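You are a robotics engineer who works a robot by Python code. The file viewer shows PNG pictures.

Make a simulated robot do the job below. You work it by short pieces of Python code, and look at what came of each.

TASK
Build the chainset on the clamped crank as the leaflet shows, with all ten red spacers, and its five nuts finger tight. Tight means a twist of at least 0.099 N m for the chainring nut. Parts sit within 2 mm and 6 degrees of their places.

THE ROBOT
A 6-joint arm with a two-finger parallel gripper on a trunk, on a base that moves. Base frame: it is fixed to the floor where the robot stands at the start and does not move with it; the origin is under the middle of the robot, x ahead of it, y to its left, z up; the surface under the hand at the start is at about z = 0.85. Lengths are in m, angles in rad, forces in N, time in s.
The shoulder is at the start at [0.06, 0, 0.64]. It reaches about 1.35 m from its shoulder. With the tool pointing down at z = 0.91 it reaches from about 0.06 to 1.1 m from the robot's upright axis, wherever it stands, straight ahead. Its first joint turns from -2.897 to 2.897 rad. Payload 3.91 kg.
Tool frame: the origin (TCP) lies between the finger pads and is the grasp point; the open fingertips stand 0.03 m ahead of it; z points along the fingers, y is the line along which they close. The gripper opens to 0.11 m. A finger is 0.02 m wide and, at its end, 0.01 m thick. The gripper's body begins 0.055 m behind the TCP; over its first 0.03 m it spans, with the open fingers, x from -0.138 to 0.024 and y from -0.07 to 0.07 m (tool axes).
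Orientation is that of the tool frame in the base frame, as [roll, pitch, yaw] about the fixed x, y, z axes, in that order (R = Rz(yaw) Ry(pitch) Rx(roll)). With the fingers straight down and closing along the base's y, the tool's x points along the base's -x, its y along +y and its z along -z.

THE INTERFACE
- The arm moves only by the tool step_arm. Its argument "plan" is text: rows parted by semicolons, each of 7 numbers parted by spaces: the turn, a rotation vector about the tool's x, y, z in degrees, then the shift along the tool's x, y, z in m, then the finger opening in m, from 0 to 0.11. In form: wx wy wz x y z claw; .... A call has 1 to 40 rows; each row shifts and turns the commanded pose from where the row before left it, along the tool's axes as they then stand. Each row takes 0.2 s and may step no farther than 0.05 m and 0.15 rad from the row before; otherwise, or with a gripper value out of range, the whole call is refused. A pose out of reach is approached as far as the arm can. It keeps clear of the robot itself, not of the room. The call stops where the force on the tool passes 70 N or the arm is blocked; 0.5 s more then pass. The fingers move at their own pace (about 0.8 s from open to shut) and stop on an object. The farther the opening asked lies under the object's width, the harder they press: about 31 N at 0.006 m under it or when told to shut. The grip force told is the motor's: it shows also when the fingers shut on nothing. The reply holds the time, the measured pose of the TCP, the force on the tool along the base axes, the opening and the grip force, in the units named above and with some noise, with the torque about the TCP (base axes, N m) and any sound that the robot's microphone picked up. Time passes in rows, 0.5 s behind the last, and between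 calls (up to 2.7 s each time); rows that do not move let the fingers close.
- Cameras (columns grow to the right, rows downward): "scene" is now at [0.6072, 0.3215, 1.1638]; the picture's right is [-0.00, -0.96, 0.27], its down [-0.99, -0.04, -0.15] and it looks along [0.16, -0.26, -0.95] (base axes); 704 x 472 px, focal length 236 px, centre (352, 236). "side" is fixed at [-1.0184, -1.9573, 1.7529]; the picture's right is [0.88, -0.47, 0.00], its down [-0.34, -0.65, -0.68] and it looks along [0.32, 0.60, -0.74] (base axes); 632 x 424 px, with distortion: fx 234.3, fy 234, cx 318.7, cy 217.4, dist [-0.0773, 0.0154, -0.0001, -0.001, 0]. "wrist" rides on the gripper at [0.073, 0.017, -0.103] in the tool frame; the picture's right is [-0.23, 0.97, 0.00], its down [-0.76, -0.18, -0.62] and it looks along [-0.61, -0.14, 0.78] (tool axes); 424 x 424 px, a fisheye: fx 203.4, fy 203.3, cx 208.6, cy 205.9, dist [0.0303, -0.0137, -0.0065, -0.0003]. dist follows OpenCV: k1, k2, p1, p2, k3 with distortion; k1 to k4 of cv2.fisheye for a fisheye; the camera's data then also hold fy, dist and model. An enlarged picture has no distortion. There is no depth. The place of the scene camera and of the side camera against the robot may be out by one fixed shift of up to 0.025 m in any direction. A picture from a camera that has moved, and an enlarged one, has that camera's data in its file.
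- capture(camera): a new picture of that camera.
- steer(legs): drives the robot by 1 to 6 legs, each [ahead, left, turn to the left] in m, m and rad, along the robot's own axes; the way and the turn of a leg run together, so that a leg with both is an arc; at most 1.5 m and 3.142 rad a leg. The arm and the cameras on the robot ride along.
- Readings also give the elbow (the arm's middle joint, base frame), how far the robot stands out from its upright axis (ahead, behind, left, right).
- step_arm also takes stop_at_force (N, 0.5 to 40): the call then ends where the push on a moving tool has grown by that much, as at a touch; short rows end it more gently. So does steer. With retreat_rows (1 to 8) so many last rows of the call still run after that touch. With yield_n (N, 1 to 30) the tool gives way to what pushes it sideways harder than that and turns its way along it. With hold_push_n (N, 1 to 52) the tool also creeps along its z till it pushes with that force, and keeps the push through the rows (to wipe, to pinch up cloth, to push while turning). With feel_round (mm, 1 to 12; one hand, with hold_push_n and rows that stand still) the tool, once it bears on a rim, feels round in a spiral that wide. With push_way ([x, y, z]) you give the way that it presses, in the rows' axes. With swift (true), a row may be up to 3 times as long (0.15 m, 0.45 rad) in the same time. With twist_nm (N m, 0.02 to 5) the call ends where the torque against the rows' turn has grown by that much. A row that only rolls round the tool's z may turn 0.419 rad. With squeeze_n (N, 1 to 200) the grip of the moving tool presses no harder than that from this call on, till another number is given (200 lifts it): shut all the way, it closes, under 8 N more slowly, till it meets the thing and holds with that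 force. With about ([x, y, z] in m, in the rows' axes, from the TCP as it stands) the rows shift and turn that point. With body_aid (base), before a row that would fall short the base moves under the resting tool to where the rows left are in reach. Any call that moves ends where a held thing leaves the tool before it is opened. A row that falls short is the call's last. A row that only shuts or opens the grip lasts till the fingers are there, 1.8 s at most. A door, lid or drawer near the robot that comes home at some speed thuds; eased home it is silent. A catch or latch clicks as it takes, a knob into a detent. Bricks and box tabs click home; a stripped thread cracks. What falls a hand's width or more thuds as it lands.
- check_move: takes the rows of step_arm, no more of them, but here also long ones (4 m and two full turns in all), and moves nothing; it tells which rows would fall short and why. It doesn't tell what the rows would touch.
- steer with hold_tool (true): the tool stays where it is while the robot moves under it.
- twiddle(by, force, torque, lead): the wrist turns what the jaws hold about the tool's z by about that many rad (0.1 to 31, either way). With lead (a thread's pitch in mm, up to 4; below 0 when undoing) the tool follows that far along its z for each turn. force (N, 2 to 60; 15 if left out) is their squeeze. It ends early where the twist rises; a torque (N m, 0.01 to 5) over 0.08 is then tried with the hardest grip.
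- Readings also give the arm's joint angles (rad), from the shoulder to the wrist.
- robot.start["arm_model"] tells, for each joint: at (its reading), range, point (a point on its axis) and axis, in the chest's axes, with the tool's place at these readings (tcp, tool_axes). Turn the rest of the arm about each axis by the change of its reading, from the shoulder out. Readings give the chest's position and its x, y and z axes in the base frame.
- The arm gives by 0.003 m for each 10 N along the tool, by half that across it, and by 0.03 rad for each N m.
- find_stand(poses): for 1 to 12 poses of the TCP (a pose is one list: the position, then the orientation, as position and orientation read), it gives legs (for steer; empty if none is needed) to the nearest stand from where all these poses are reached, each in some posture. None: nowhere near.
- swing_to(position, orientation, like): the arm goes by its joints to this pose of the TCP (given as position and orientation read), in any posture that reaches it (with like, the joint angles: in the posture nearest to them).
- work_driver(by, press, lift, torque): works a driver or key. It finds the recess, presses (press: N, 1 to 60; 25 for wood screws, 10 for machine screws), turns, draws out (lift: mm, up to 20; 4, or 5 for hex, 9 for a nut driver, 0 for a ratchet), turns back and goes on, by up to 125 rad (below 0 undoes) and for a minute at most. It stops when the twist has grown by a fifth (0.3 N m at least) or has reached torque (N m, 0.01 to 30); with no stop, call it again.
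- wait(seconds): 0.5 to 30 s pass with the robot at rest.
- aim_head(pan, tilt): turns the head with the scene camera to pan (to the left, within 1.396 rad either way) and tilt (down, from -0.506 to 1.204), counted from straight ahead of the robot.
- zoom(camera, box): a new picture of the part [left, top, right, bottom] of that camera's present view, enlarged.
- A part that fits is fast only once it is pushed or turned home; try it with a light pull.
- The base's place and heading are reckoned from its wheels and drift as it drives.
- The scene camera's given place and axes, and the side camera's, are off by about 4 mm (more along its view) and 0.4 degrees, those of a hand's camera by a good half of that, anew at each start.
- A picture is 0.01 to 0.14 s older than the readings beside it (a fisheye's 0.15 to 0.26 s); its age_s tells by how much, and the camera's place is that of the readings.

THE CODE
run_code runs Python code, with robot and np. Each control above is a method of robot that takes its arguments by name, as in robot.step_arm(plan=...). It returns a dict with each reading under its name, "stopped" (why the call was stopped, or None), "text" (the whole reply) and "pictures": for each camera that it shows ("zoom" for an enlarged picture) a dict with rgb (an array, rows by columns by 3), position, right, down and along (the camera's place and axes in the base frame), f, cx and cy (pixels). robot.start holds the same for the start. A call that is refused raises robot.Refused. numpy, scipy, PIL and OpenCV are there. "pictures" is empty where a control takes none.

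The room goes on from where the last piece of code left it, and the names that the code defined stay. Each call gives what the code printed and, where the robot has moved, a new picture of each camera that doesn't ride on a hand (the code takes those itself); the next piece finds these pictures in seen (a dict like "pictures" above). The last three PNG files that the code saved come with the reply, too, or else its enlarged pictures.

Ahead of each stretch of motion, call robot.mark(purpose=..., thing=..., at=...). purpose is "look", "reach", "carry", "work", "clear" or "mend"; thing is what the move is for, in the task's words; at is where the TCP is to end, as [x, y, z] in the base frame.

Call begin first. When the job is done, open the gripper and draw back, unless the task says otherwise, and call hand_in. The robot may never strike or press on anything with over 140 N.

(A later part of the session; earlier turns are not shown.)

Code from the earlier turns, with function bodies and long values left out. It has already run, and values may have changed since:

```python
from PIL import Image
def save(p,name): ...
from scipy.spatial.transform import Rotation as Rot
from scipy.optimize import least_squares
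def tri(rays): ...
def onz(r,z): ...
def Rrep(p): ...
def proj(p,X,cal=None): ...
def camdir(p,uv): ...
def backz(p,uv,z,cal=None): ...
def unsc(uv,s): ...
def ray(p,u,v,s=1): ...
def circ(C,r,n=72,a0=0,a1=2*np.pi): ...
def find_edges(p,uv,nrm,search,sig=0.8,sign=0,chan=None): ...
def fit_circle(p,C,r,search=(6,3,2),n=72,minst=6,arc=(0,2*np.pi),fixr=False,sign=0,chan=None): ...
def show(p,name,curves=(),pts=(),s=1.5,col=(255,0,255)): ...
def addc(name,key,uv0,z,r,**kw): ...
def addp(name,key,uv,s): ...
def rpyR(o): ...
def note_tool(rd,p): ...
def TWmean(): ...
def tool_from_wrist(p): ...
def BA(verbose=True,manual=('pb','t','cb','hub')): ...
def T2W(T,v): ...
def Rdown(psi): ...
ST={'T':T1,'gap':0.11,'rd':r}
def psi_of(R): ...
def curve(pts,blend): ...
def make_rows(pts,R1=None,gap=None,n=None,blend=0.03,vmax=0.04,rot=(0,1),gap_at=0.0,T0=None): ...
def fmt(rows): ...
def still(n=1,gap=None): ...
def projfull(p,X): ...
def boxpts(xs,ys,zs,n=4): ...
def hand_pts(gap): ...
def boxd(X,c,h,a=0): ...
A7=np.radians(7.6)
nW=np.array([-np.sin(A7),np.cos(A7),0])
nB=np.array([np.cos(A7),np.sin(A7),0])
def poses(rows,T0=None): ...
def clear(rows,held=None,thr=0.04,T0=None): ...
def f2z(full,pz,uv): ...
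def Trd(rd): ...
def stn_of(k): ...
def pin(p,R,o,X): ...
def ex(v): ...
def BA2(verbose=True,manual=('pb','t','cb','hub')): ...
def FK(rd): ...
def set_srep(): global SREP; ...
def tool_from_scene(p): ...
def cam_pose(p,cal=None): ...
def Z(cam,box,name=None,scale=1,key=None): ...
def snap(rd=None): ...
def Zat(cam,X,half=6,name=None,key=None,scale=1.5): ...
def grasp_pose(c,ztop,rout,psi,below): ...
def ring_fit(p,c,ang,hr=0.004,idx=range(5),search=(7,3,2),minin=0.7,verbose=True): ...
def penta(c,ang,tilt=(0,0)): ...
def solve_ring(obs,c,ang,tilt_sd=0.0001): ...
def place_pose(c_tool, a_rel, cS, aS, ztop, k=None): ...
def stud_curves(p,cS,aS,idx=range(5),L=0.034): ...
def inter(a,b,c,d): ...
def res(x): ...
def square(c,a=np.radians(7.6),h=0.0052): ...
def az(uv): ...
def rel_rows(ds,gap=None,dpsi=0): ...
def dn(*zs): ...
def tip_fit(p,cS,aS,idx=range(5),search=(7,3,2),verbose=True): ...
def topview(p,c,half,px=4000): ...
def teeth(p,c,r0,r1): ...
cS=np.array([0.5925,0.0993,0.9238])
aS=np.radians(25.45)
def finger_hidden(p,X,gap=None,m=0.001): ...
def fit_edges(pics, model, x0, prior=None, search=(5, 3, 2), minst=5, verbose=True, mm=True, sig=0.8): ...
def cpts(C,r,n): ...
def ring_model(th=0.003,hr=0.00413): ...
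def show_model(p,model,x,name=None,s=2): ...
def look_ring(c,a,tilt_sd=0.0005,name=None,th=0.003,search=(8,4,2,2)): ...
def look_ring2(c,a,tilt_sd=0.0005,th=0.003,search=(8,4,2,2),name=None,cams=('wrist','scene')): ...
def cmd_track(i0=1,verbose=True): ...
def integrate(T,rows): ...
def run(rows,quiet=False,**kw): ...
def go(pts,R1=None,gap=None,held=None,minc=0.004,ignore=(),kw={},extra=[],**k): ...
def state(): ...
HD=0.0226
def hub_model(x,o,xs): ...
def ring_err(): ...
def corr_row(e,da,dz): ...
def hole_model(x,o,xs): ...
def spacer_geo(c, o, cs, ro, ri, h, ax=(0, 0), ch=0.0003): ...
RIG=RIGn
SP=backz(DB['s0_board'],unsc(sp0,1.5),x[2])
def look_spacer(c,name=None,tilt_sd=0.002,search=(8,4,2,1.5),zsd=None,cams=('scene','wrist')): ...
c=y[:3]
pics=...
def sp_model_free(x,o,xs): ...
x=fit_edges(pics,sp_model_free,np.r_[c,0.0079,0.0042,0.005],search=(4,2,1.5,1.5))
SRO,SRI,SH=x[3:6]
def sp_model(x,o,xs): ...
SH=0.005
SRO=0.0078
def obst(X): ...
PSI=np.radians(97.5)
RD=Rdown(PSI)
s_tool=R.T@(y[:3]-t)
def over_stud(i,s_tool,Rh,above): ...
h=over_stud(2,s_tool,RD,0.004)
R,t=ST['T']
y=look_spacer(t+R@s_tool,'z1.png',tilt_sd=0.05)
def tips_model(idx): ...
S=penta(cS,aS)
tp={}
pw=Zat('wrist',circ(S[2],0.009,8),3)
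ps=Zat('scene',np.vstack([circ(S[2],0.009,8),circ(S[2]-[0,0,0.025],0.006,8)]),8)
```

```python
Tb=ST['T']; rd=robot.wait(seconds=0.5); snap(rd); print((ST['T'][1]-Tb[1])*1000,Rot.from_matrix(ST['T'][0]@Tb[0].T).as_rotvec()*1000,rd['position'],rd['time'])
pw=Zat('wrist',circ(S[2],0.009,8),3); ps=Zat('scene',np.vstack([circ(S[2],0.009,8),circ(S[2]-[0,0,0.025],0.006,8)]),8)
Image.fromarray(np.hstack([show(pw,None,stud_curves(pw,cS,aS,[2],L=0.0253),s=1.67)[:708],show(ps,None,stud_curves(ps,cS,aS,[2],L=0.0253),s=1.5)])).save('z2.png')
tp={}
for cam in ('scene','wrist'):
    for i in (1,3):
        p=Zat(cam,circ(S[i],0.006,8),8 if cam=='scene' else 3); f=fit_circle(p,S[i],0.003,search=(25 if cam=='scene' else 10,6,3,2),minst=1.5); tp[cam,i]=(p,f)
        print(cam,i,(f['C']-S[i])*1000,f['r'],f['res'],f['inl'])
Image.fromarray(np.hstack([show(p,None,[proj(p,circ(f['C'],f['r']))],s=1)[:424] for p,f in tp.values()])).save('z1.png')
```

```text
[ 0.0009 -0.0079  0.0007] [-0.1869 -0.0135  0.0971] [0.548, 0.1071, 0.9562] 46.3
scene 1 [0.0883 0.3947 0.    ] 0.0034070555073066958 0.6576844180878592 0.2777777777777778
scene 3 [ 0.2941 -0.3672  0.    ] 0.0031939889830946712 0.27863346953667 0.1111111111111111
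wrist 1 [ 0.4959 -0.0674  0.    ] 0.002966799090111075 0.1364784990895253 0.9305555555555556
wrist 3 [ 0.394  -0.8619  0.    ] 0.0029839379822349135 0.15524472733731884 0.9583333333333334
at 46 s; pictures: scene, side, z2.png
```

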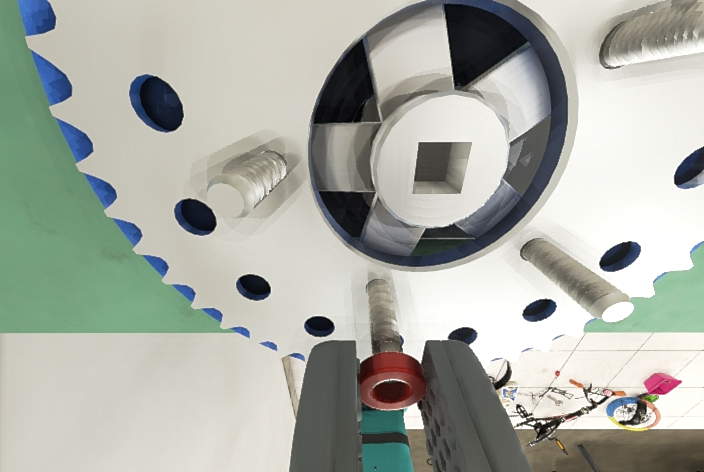

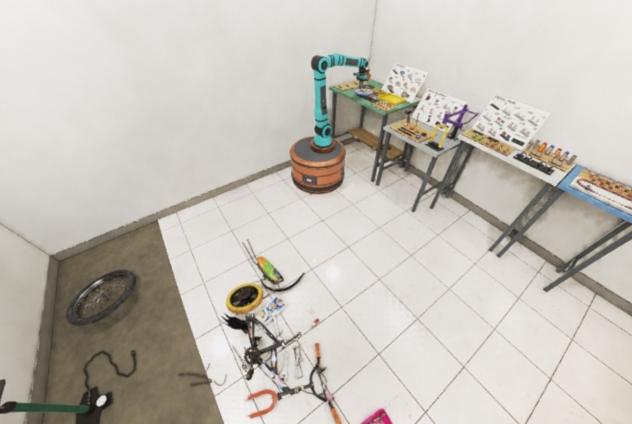

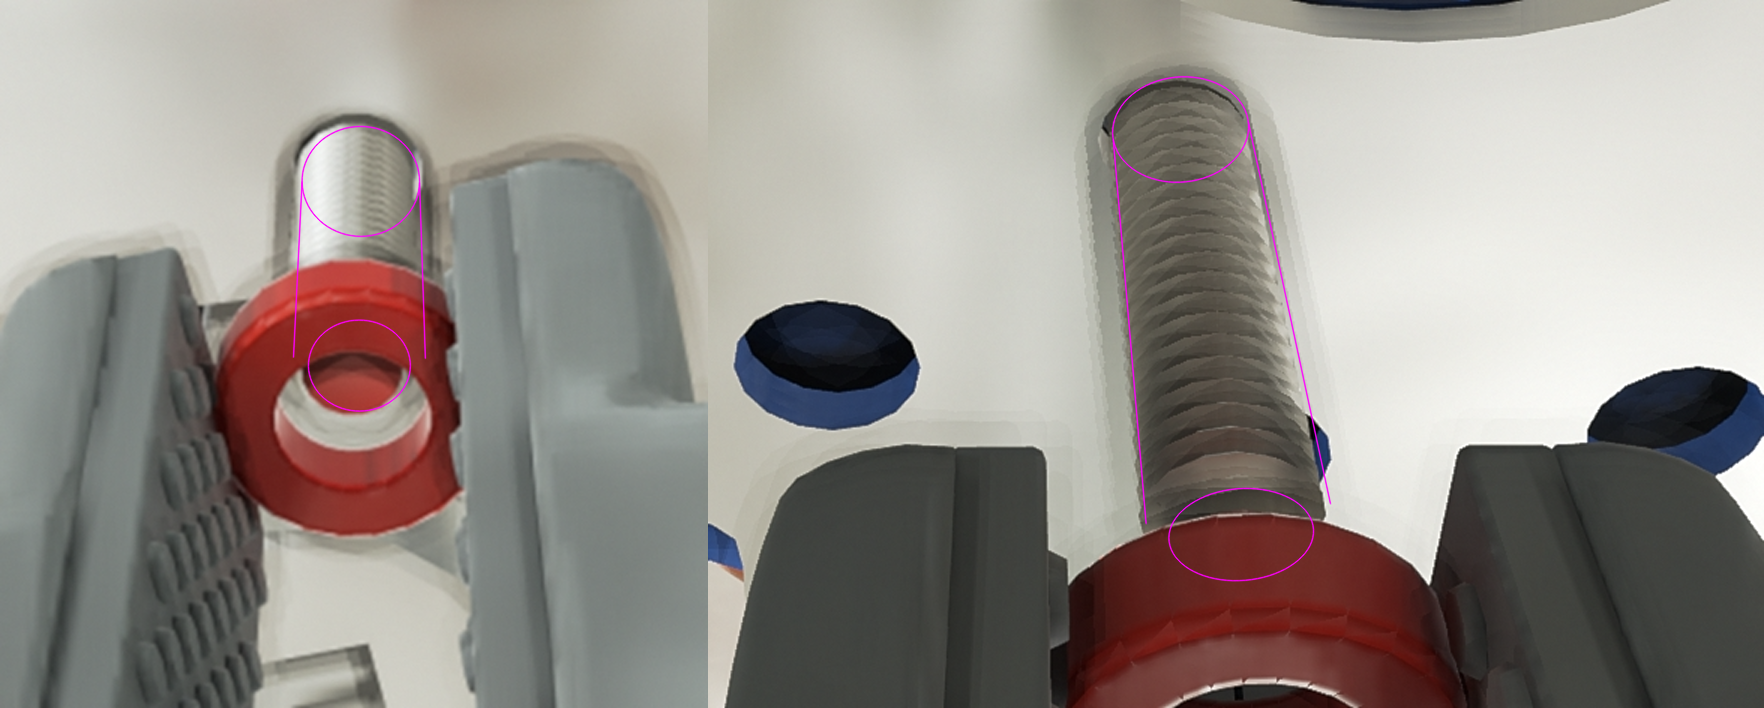

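```python
RIG['tw']=RIG['tw']+[0,0.0003,0]
ims=[show(p,None,[proj(p,circ(S[i],0.003))],s=1.0)[:424] for (cam,i),(p,f) in tp.items()]
Image.fromarray(np.vstack([np.hstack(ims[:2]),np.pad(np.hstack(ims[2:]),((0,0),(0,1408-848),(0,0)))])).save('tips.png')
ph=Zat('scene',circ(cS-[0,0,HD],0.012,8),4); show(ph,'hub.png',[proj(ph,square(cS-[0,0,HD],h=0.0062))]);
```

```text
at 46 s; pictures: tips.png, hub.png
```

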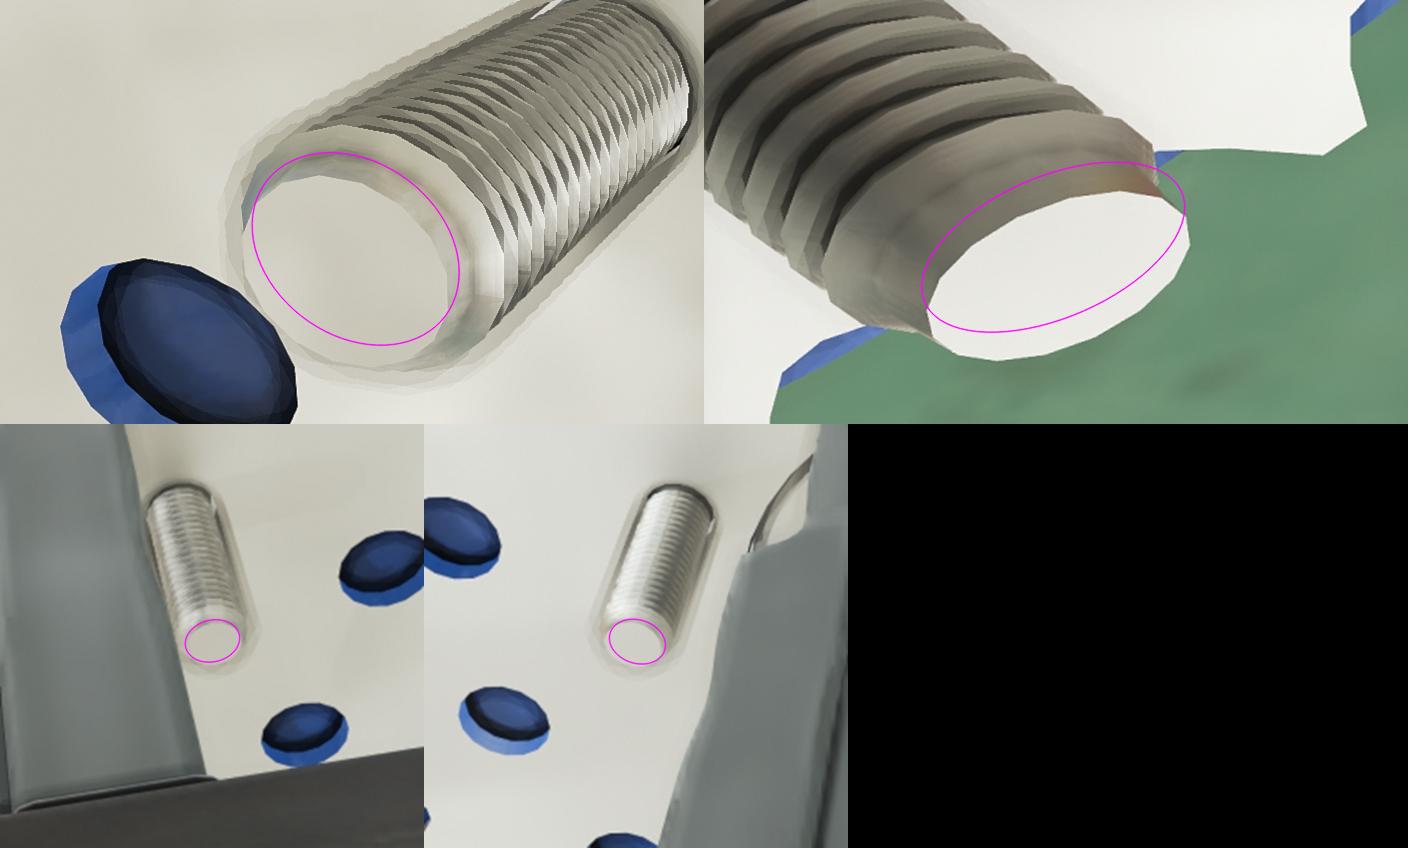

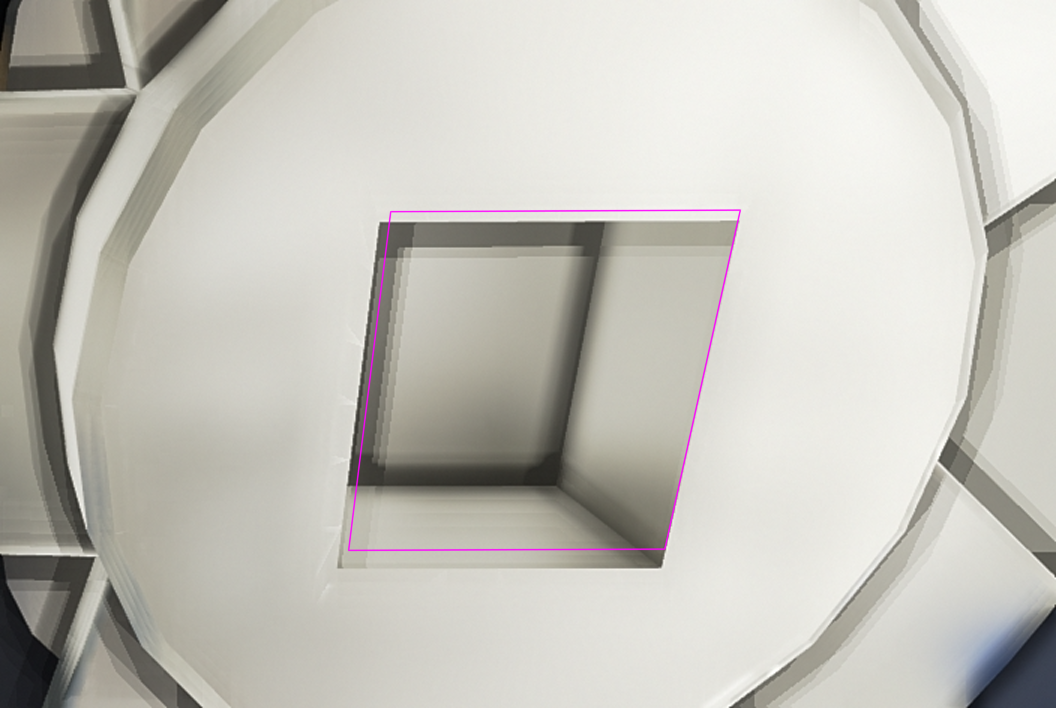

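```python
ob=[]
for i,d in ((1,(-11,23)),(3,(4,28))):
    p=tp['scene',i][0]; X0=backz(p,proj(p,S[i])[0]+d,S[i][2])[0]; f=fit_circle(p,X0,0.003,search=(4,3),minst=1.5); print(i,f['r'],f['inl'],f['uv']-proj(p,S[i])[0]); ob.append((p,i,f['uv'],3))
    p,f=tp['wrist',i]; ob.append((p,i,f['uv'],1))
uh=unsc(inter((379,222),(737,221),(662,568),(338,568)),1.5)
def res(x):
    S_=penta(x[:3],x[3]); return np.r_[np.concatenate([(proj(p,S_[i])[0]-uv)/sg for p,i,uv,sg in ob]),(proj(ph,x[:3]-[0,0,HD])[0]-uh)/2]
o_=least_squares(res,np.r_[cS,aS],x_scale=1e-3); print(o_.x[:3],(o_.x[:3]-cS)*1000,np.degrees(o_.x[3]),o_.fun)
cS_old=cS.copy(); cS=o_.x[:3].copy(); aS=(aS+o_.x[3])/2
R,t=ST['T']; y=look_spacer(t+R@s_tool,None,tilt_sd=0.02); s_tool=R.T@(y[:3]-t)
print('offset mm',(penta(cS,aS)[2]-y[:3])*1000)
```

```text
1 0.002999045000819196 0.7638888888888888 [-10.3631  22.5116]
3 0.003012398393401589 0.8055555555555556 [ 5.2019 29.0189]
[0.5921 0.0994 0.9245] [-0.4094  0.1039  0.6508] 25.441419223869985 [-0.6157 -0.9149  0.1302 -2.3623  1.785   0.4177  3.0565 -2.6355  2.178  -0.1437]
  edges [('s', 42, 0.57), ('w', 34, 0.85)]
  spacer [0.5492 0.1073 0.9323] tilt [0.0013 0.0134] in tool mm [-0.3   0.19 23.62]
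offset mm [ 0.6673 -0.0519 -7.8059]
at 46 s; pictures: 198_zoom.png, 199_zoom.png
```

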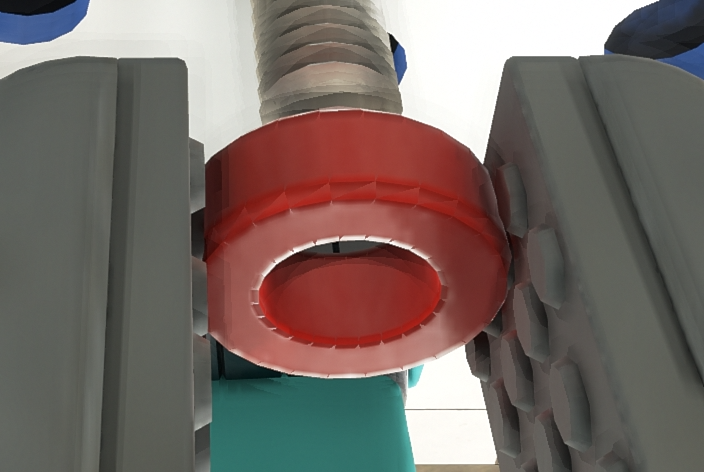

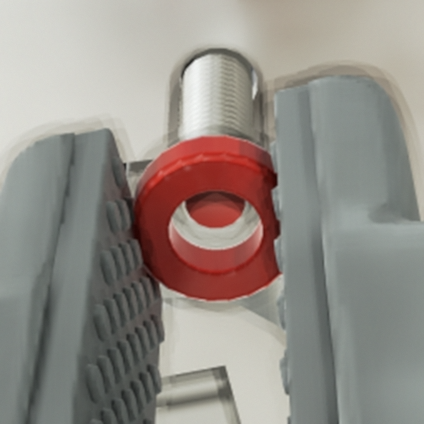

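```python
def slide_on(e,ztip_end,entry,f=4):
    R,t=ST['T']; total=t[2]-0.03-ztip_end
    first=max(entry-0.001,0.001); steps=[.0015,.002]; left=total-first-sum(steps)-0.002
    n=int(np.ceil(left/0.005)); steps+=[left/n]*n+[0.002]
    rows=rel_rows([[e[0],e[1],-first]]+dn(*steps))
    return run(rows,stop_at_force=f)
e=penta(cS,aS)[2]-y[:3]
rd=slide_on(e,0.8998,-e[2]-SH)
R,t=ST['T']; y=look_spacer(t+R@s_tool,'z1.png',tilt_sd=0.02,search=(4,2,1.5))
```

```text
t=48.4 TCP [0.5497 0.1073 0.9291] psi 97.69 zaxis [-0.0014  0.0006] gap 0.014 grip 31.3 F [0.2, 0.7, 0.4] M [0.03, -0.03, 0.0] stop None
   meas-cmd mm [-0.8   0.29 -1.29] mrad [0.6 1.4 3.4]
  edges [('s', 38, 0.55), ('w', 27, 0.59)]
  spacer [0.5499 0.1074 0.9053] tilt [-0.0026  0.0052] in tool mm [-0.23  0.11 23.78]
at 48 s; pictures: scene, side, z1.png
```

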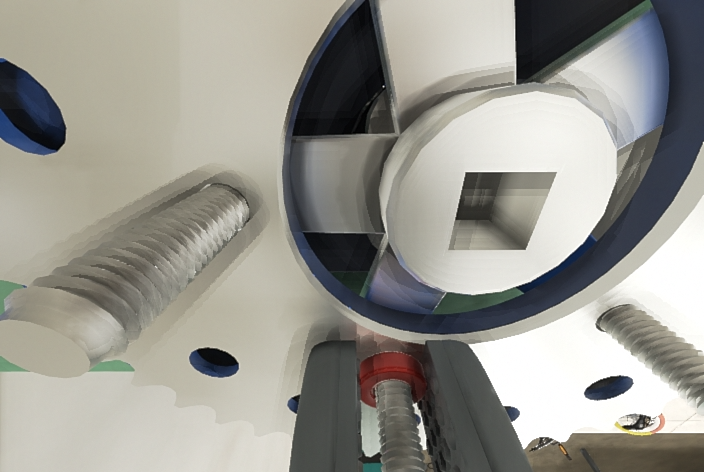

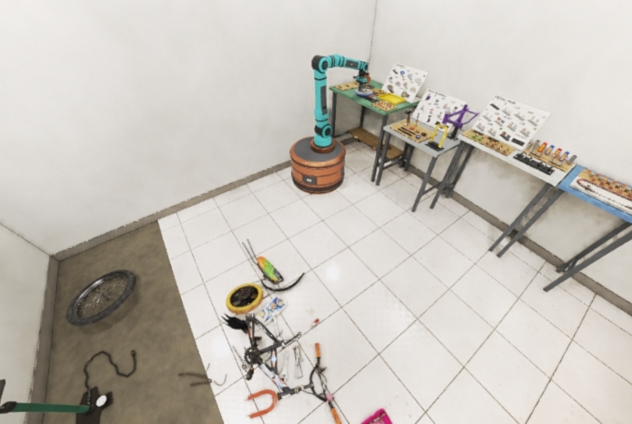

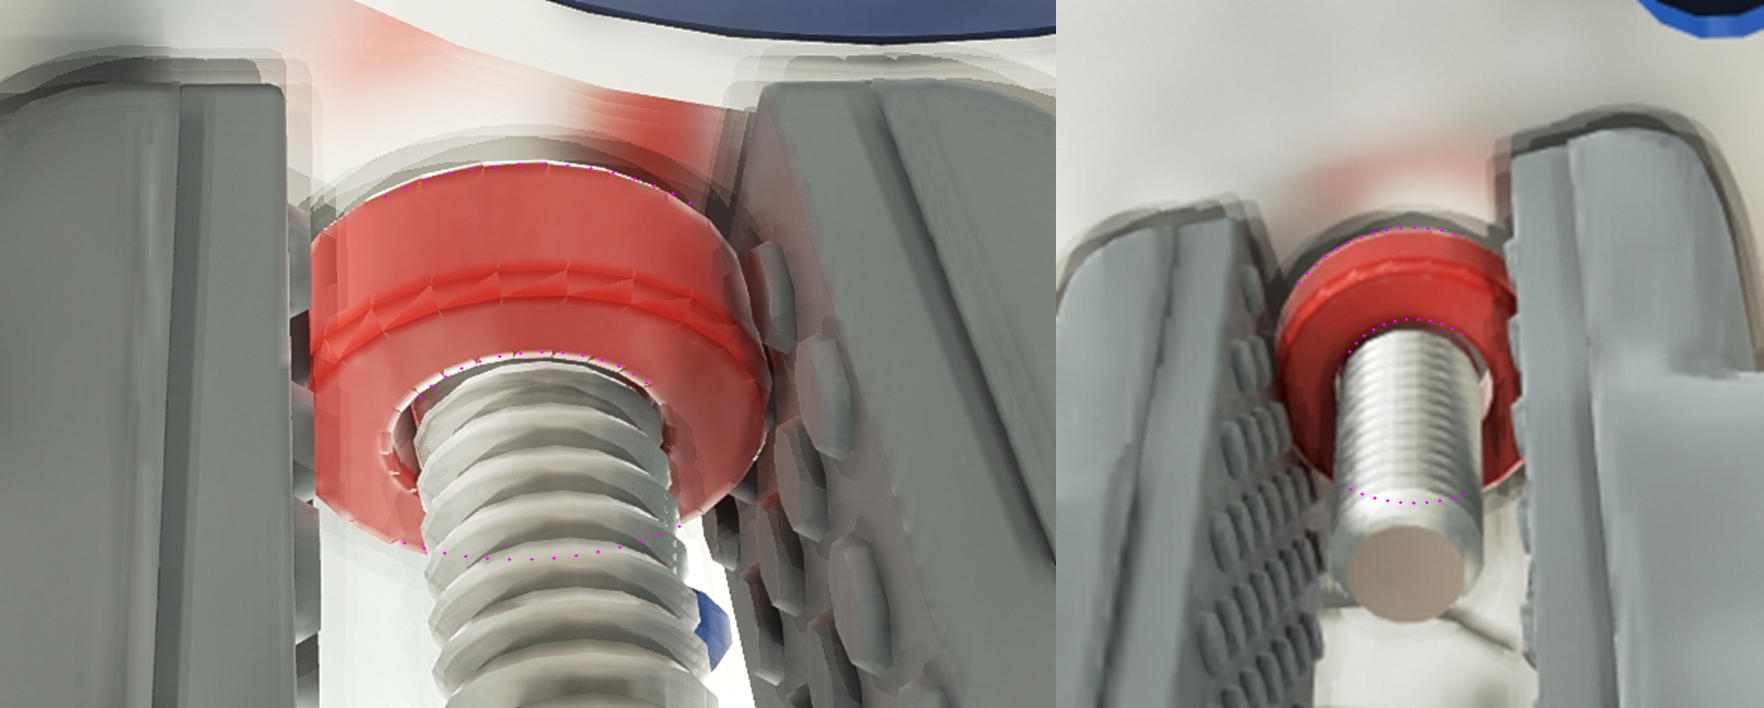

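```python
def rebias(k=0.35):
    R,t=ST['C']; ST['C']=(ex(k*Rot.from_matrix(ST['T'][0]@R.T).as_rotvec())@R,t+k*(ST['T'][1]-t))
def go(pts,R1=None,gap=None,held=None,minc=0.004,ignore=(),kw={},pre=[],extra=[],**k):
    g0=ST['gap']
    if pre: ST['gap']=float(pre[-1][6])
    rows=make_rows(pts,R1,gap,T0=ST['C'],**k); ST['gap']=g0
    b=clear(rows,held,thr=0.008,T0=ST['C'])
    bad=[(n,v) for n,v in b.items() if v[0]<minc and n not in ignore and not(n[1] in('studs','disc') and n[0] in('fingers','held'))]
    assert not bad,bad
    cm=robot.check_move(plan=fmt(rows))['text']; assert 'every row is in reach' in cm,cm
    rd=run(pre+rows+extra,**kw); assert not rd['stopped']; rebias(); return rd
ZT=0.970
def fetch_spacer(i,n,name=None):
    t=ST['C'][1]; g=np.r_[SP[i][:2],SP[i][2]-SH-0.0003+0.03]
    robot.mark(purpose='reach',thing='red spacer %d'%n,at=[float(v) for v in g])
    go([[t[0],t[1],ZT+0.004],[g[0],g[1],ZT-0.008],g],RD,gap=0.024,gap_at=0.3,blend=[0.016,0.042],extra=still(1,0.024),rot=(0.2,0.7))
    y=look_spacer(SP[i],name); SP[i]=y[:3]; R,t=ST['T']; d=R.T@(y[:3]-t)
    assert abs(d[0])<0.003 and abs(d[1])<0.002 and 0.0235<d[2]<0.0262,d
    return y
def grip_spacer(y,name=None):
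    rd=run(still(1,0.0)); assert 0.013<rd['finger_gap']<0.016
    R,t=ST['T']; d=R.T@(y[:3]-t); d[1]=0; d[2]-=0.0007
    y=look_spacer(t+R@d,name,tilt_sd=0.03); return R.T@(y[:3]-t),y
def release(thing,gap):
    robot.mark(purpose='clear',thing=thing,at=[float(ST['T'][1][0]),float(ST['T'][1][1]),ZT]); return run(still(1,gap))
rebias(0.6)
release('red spacer 1',0.024)
y=look_spacer(np.r_[penta(cS,aS)[2][:2],0.904],None,search=(4,2,1.5))
y=fetch_spacer(6,2,'z1.png')
s_tool,y=grip_spacer(y,'z2.png')
```

```text
t=49.0 TCP [0.5497 0.1074 0.9299] psi 97.69 zaxis [-0.0022  0.0003] gap 0.0241 grip 0.0 F [-0.5, 0.2, 0.6] M [0.0, 0.0, 0.0] stop None
   > mean force: [-0.29, 0.05, -0.18]
   meas-cmd mm [-0.33  0.21  0.33] mrad [-0.1  1.3  1.4]
  edges [('s', 60, 0.37), ('w', 55, 0.58)]
  spacer [0.5498 0.1074 0.9033] tilt [0.     0.0003] in tool mm [-0.15  0.02 26.57]
rows 14 clearance: {'fingers-table': (0.008, 13), 'fingers-studs': (-0.016, 0), 'fingers-disc': (0.003, 0)}
t=52.9 TCP [ 0.5596 -0.1865  0.8948] psi 97.69 zaxis [-0.0023  0.0011] gap 0.0241 grip 0.0 F [0.8, -0.2, -0.1] M [0.03, -0.01, -0.01] stop None
   meas-cmd mm [ 0.22 -0.26  0.28] mrad [1.1 2.3 3.3]
  edges [('s', 68, 0.59), ('w', 56, 0.62)]
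  spacer [ 0.5593 -0.1862  0.8705] tilt [0.0002 0.0001] in tool mm [ 0.22  0.26 24.34]
t=53.5 TCP [ 0.5599 -0.1859  0.8945] psi 97.69 zaxis [-0.0033  0.0016] gap 0.0148 grip 31.0 F [0.6, 0.4, -0.3] M [0.02, -0.02, -0.01] stop None
   > mean force: [0.36, -0.1, 0.07]
   meas-cmd mm [ 0.43  0.43 -0.17] mrad [1.2 2.5 2.2]
  edges [('s', 41, 0.61), ('w', 34, 0.65)]
  spacer [ 0.5586 -0.1859  0.8704] tilt [0.0119 0.008 ] in tool mm [ 1.18  0.16 24.05]
at 54 s; pictures: scene, side, z1.png, z2.png
```

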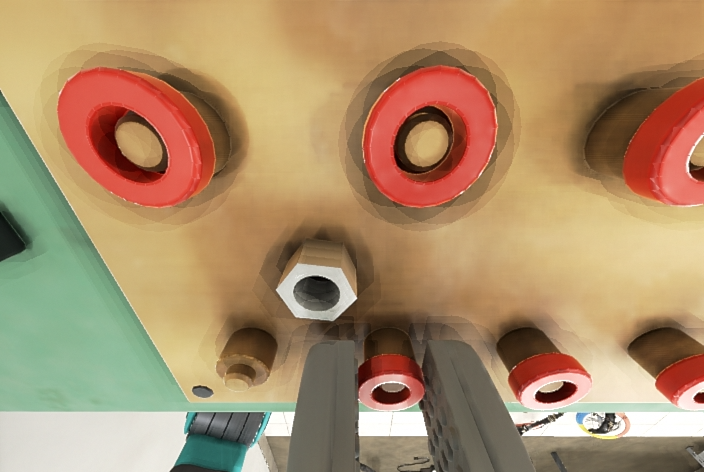

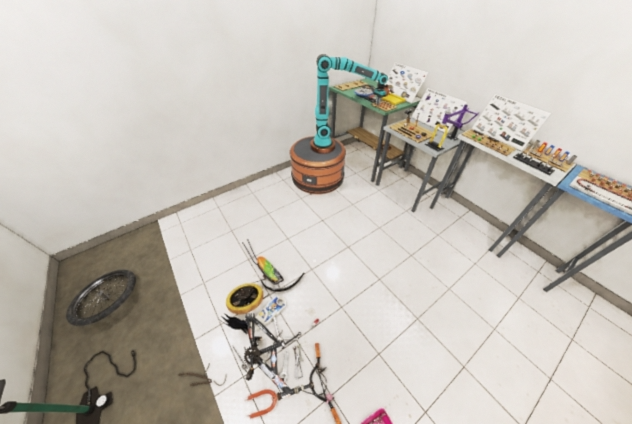

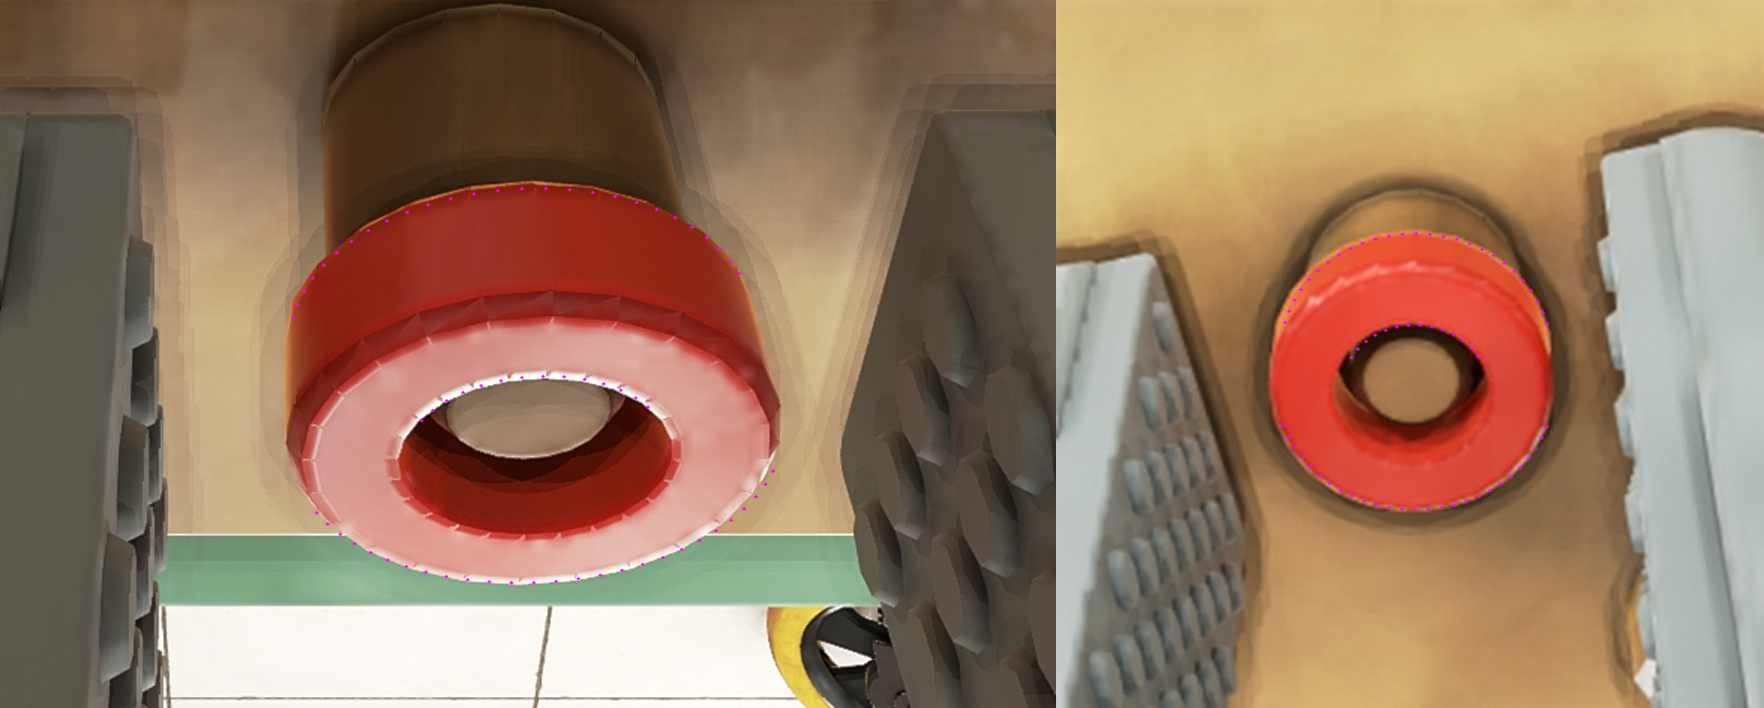

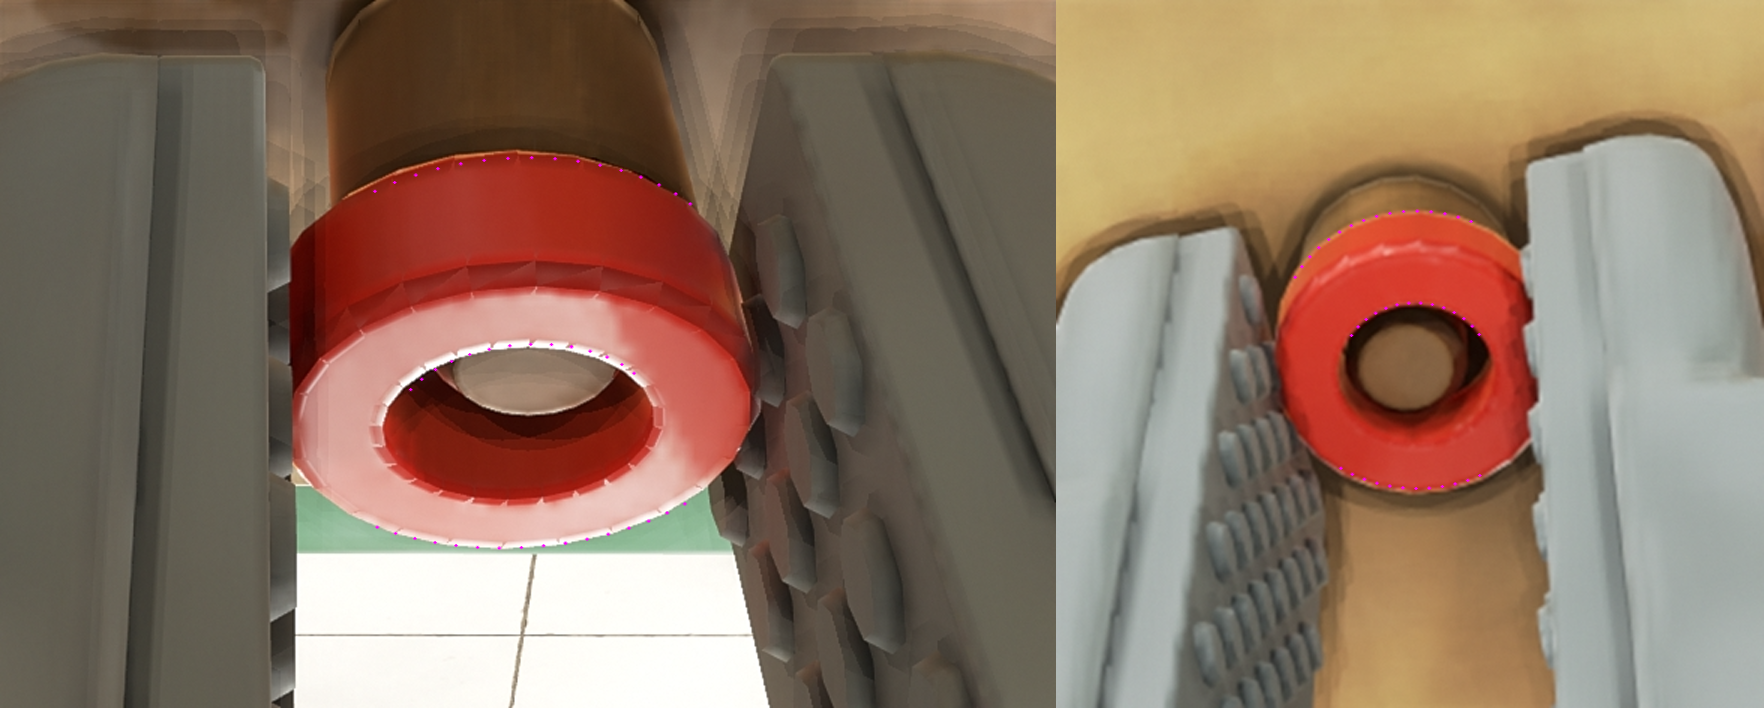

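```python
SP[:,2]=0.8704
def refine(ids):
    import io,contextlib
    for i in ids:
        uv=proj(ST['s'],SP[i])[0]
        if not(40<uv[0]<664 and 40<uv[1]<440): continue
        with contextlib.redirect_stdout(io.StringIO()): y=look_spacer(SP[i],cams=('scene',),zsd=1e-5)
        d=(y[:3]-SP[i]); print('  refine',i,np.round(d[:2]*1000,2))
        if np.linalg.norm(d)<0.0025: SP[i]=y[:3]
def put_spacer(k,n,s_tool,zseat,name=None):
    t=ST['C'][1]; h=over_stud(k,s_tool,RD,0.0035)
    robot.mark(purpose='carry',thing='red spacer %d onto a stud'%n,at=[float(h[0]),float(h[1]),zseat+0.031])
    go([[t[0],t[1],ZT-0.002],[h[0],h[1],ZT],h],RD,blend=[0.055,0.011])
    R,t=ST['T']; y=look_spacer(t+R@s_tool,None,tilt_sd=0.03,search=(4,2,1.5)); s2=R.T@(y[:3]-t)
    assert np.linalg.norm(s2-s_tool)<0.0007 and np.abs(y[3:]).max()<0.06,(s2,s_tool)
    e=penta(cS,aS)[k]-(t+R@(s2+s_tool)/2); print('  offset mm',np.round(e*1000,2)); assert np.hypot(*e[:2])<0.0025
    rd=slide_on(e,zseat+0.0012,-e[2]-SH)
    R,t=ST['T']; y=look_spacer(t+R@s_tool,name,tilt_sd=0.02,search=(4,2,1.5))
    assert not rd['stopped'] and y[2]-SH-zseat<0.004,(y,rd['stopped'])
    release('red spacer %d'%n,0.024)
    y=look_spacer(np.r_[penta(cS,aS)[k][:2],zseat+SH],name,search=(6,3,1.5)); print('  seated? dz mm %.2f'%((y[2]-zseat-SH)*1000)); assert abs(y[2]-zseat-SH)<0.0012
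refine([7,8,0,1,2])
put_spacer(3,2,s_tool,0.8987,'z1.png')
```

```text
refine 7 [-0.63 -0.35]
  refine 0 [-0.04 -0.23]
  refine 1 [-0.06  0.02]
rows 12 clearance: {'fingers-studs': (0.003, 11)}
t=56.6 TCP [0.5735 0.0633 0.9576] psi 97.69 zaxis [-0.0037  0.001 ] gap 0.0148 grip 31.3 F [-0.2, 0.2, -0.1] M [0.01, -0.02, 0.06] stop None
   meas-cmd mm [0.72 1.65 0.6 ] mrad [1.  3.7 3.4]
  edges [('s', 46, 0.48), ('w', 42, 0.83)]
  spacer [0.5723 0.0633 0.9335] tilt [ 0.0036 -0.0014] in tool mm [ 1.02  0.17 24.09]
  offset mm [-0.73 -1.69 -9.08]
t=58.7 TCP [0.5724 0.0612 0.9294] psi 97.69 zaxis [-0.0034  0.0009] gap 0.0148 grip 31.3 F [-0.6, 0.5, -0.8] M [0.02, 0.02, -0.02] stop None
   meas-cmd mm [ 0.02  0.68 -0.12] mrad [0.6 2.1 2.2]
  edges [('s', 41, 0.61), ('w', 35, 0.86)]
  spacer [0.5711 0.0611 0.9053] tilt [-0.0221  0.026 ] in tool mm [ 1.22  0.05 24.05]
t=59.4 TCP [0.572  0.0611 0.929 ] psi 97.26 zaxis [0.002  0.0016] gap 0.024 grip 0.1 F [-0.1, 0.1, -0.2] M [0.02, -0.02, 0.04] stop None
   > mean force: [0.04, 0.2, -0.14]
   meas-cmd mm [-0.35  0.57 -0.5 ] mrad [ 1.3 -3.3 -5.3]
  edges [('s', 63, 0.48), ('w', 54, 0.48)]
  spacer [0.5717 0.0611 0.9032] tilt [0.0001 0.0001] in tool mm [ 0.32  0.02 25.8 ]
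  seated? dz mm -0.50
at 59 s; pictures: scene, side, z1.png
```

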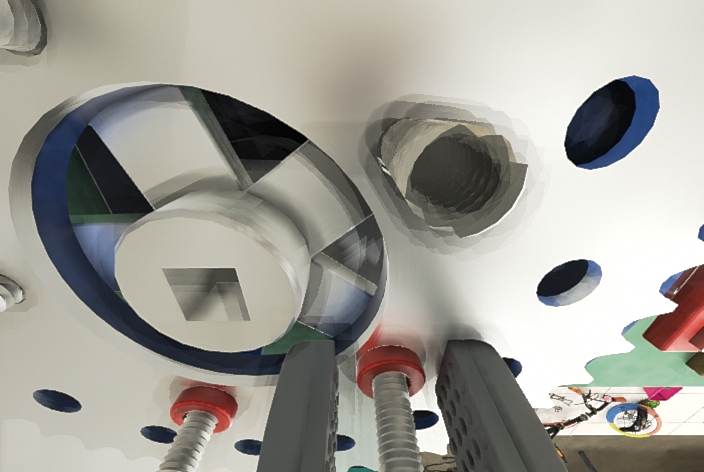

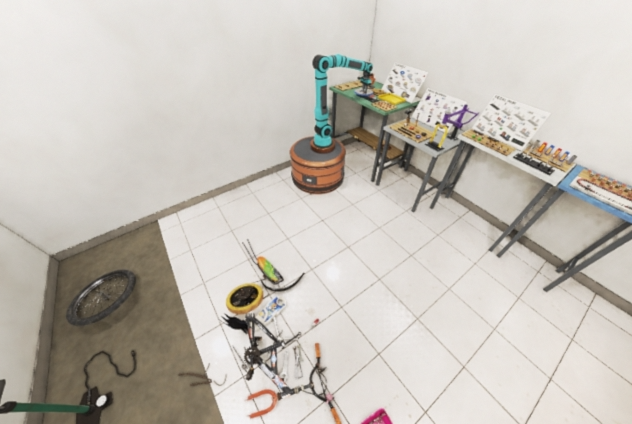

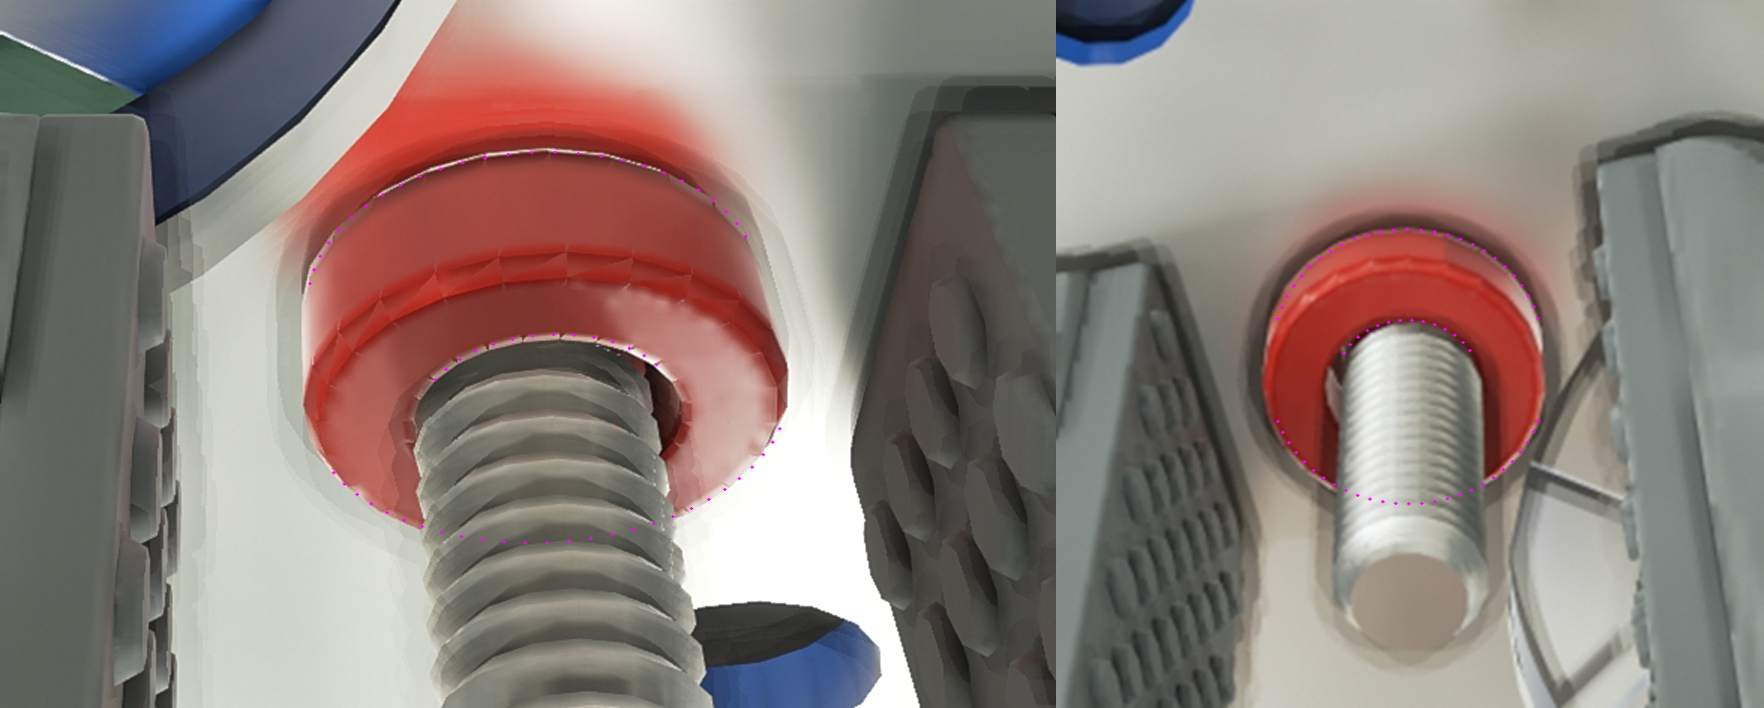

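```python
def slide_on(e,ztip_end,entry,f=4):
    R,t=ST['T']; total=t[2]-0.03-ztip_end
    first=max(entry-0.0015,0.001); steps=[.0015,.002]; left=total-first-sum(steps)-0.002
    n=int(np.ceil(left/0.005)); steps+=[left/n]*n+[0.002]
    return run(rel_rows([[0.85*e[0],0.85*e[1],-first]]+dn(*steps)),stop_at_force=f)
def cycle(i,k,n,zseat,nxt):
    y=fetch_spacer(i,n); refine(nxt); s_tool,y=grip_spacer(y); put_spacer(k,n,s_tool,zseat,'z%d.png'%n)
SP[[8,9]]+=[-0.0008,-0.0004,0]
cycle(7,4,3,0.8984,[8,9,2,3])
```

```text
rows 14 clearance: {'fingers-studs': (-0.022, 0), 'fingers-disc': (0.003, 0)}
t=62.5 TCP [ 0.5627 -0.2228  0.8958] psi 97.32 zaxis [0.0005 0.0024] gap 0.024 grip 0.0 F [0.1, -0.1, -0.2] M [-0.03, 0.01, -0.02] stop None
   meas-cmd mm [-1.07 -0.79  0.66] mrad [ 2.4 -0.4 -3.1]
  edges [('s', 59, 0.58), ('w', 66, 0.67)]
  spacer [ 0.5631 -0.2221  0.8698] tilt [-0.0001  0.0005] in tool mm [-0.44  0.5  25.94]
  refine 8 [0.18 0.22]
  refine 2 [-0.54 -0.09]
t=63.1 TCP [ 0.5626 -0.2226  0.8955] psi 97.32 zaxis [-0.0003  0.0029] gap 0.0148 grip 30.9 F [0.5, 0.1, 0.2] M [0.03, -0.05, -0.03] stop None
   > mean force: [-0.14, -0.1, -0.17]
   meas-cmd mm [-0.81 -0.31  0.17] mrad [ 2.1  0.5 -2. ]
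  edges [('s', 48, 0.71), ('w', 26, 0.42)]
  spacer [ 0.5638 -0.222   0.8705] tilt [ 0.0005 -0.0018] in tool mm [-1.3   0.32 25.03]
rows 13 clearance: {'fingers-studs': (0.004, 12)}
t=66.3 TCP [0.6202 0.0684 0.957 ] psi 97.32 zaxis [-0.0004  0.0022] gap 0.0147 grip 30.8 F [-0.1, -0.4, 0.5] M [0.07, 0.0, 0.03] stop None
   meas-cmd mm [-0.23  0.75 -0.97] mrad [ 2.2  0.4 -3.1]
  edges [('s', 46, 0.63), ('w', 34, 0.59)]
  spacer [0.6214 0.0689 0.9319] tilt [-0.0014  0.0074] in tool mm [-1.26  0.22 25.13]
  offset mm [ 0.25 -0.74 -7.49]
t=68.5 TCP [0.6207 0.0679 0.9297] psi 97.32 zaxis [-0.0009  0.002 ] gap 0.0147 grip 31.3 F [0.1, 0.2, -1.0] M [0.0, 0.0, 0.02] stop None
   meas-cmd mm [ 0.13  0.64 -0.5 ] mrad [ 1.3  0.8 -2. ]
  edges [('s', 42, 0.57), ('w', 26, 0.58)]
  spacer [0.6217 0.0683 0.9045] tilt [-0.007   0.0097] in tool mm [-1.12  0.19 25.22]
t=69.7 TCP [0.6207 0.0674 0.9294] psi 97.33 zaxis [-0.0007 -0.0068] gap 0.0239 grip 0.0 F [-0.7, -0.2, 0.0] M [0.03, -0.01, 0.0] stop None
   > mean force: [0.12, -0.03, 0.15]
   meas-cmd mm [ 0.13  0.09 -0.85] mrad [-7.6  0.5 -1.9]
  edges [('s', 66, 0.45), ('w', 35, 0.31)]
  spacer [0.6218 0.068  0.9032] tilt [-0.0002  0.0003] in tool mm [-1.28  0.64 26.23]
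  seated? dz mm -0.24
at 70 s; pictures: scene, side, z3.png
```

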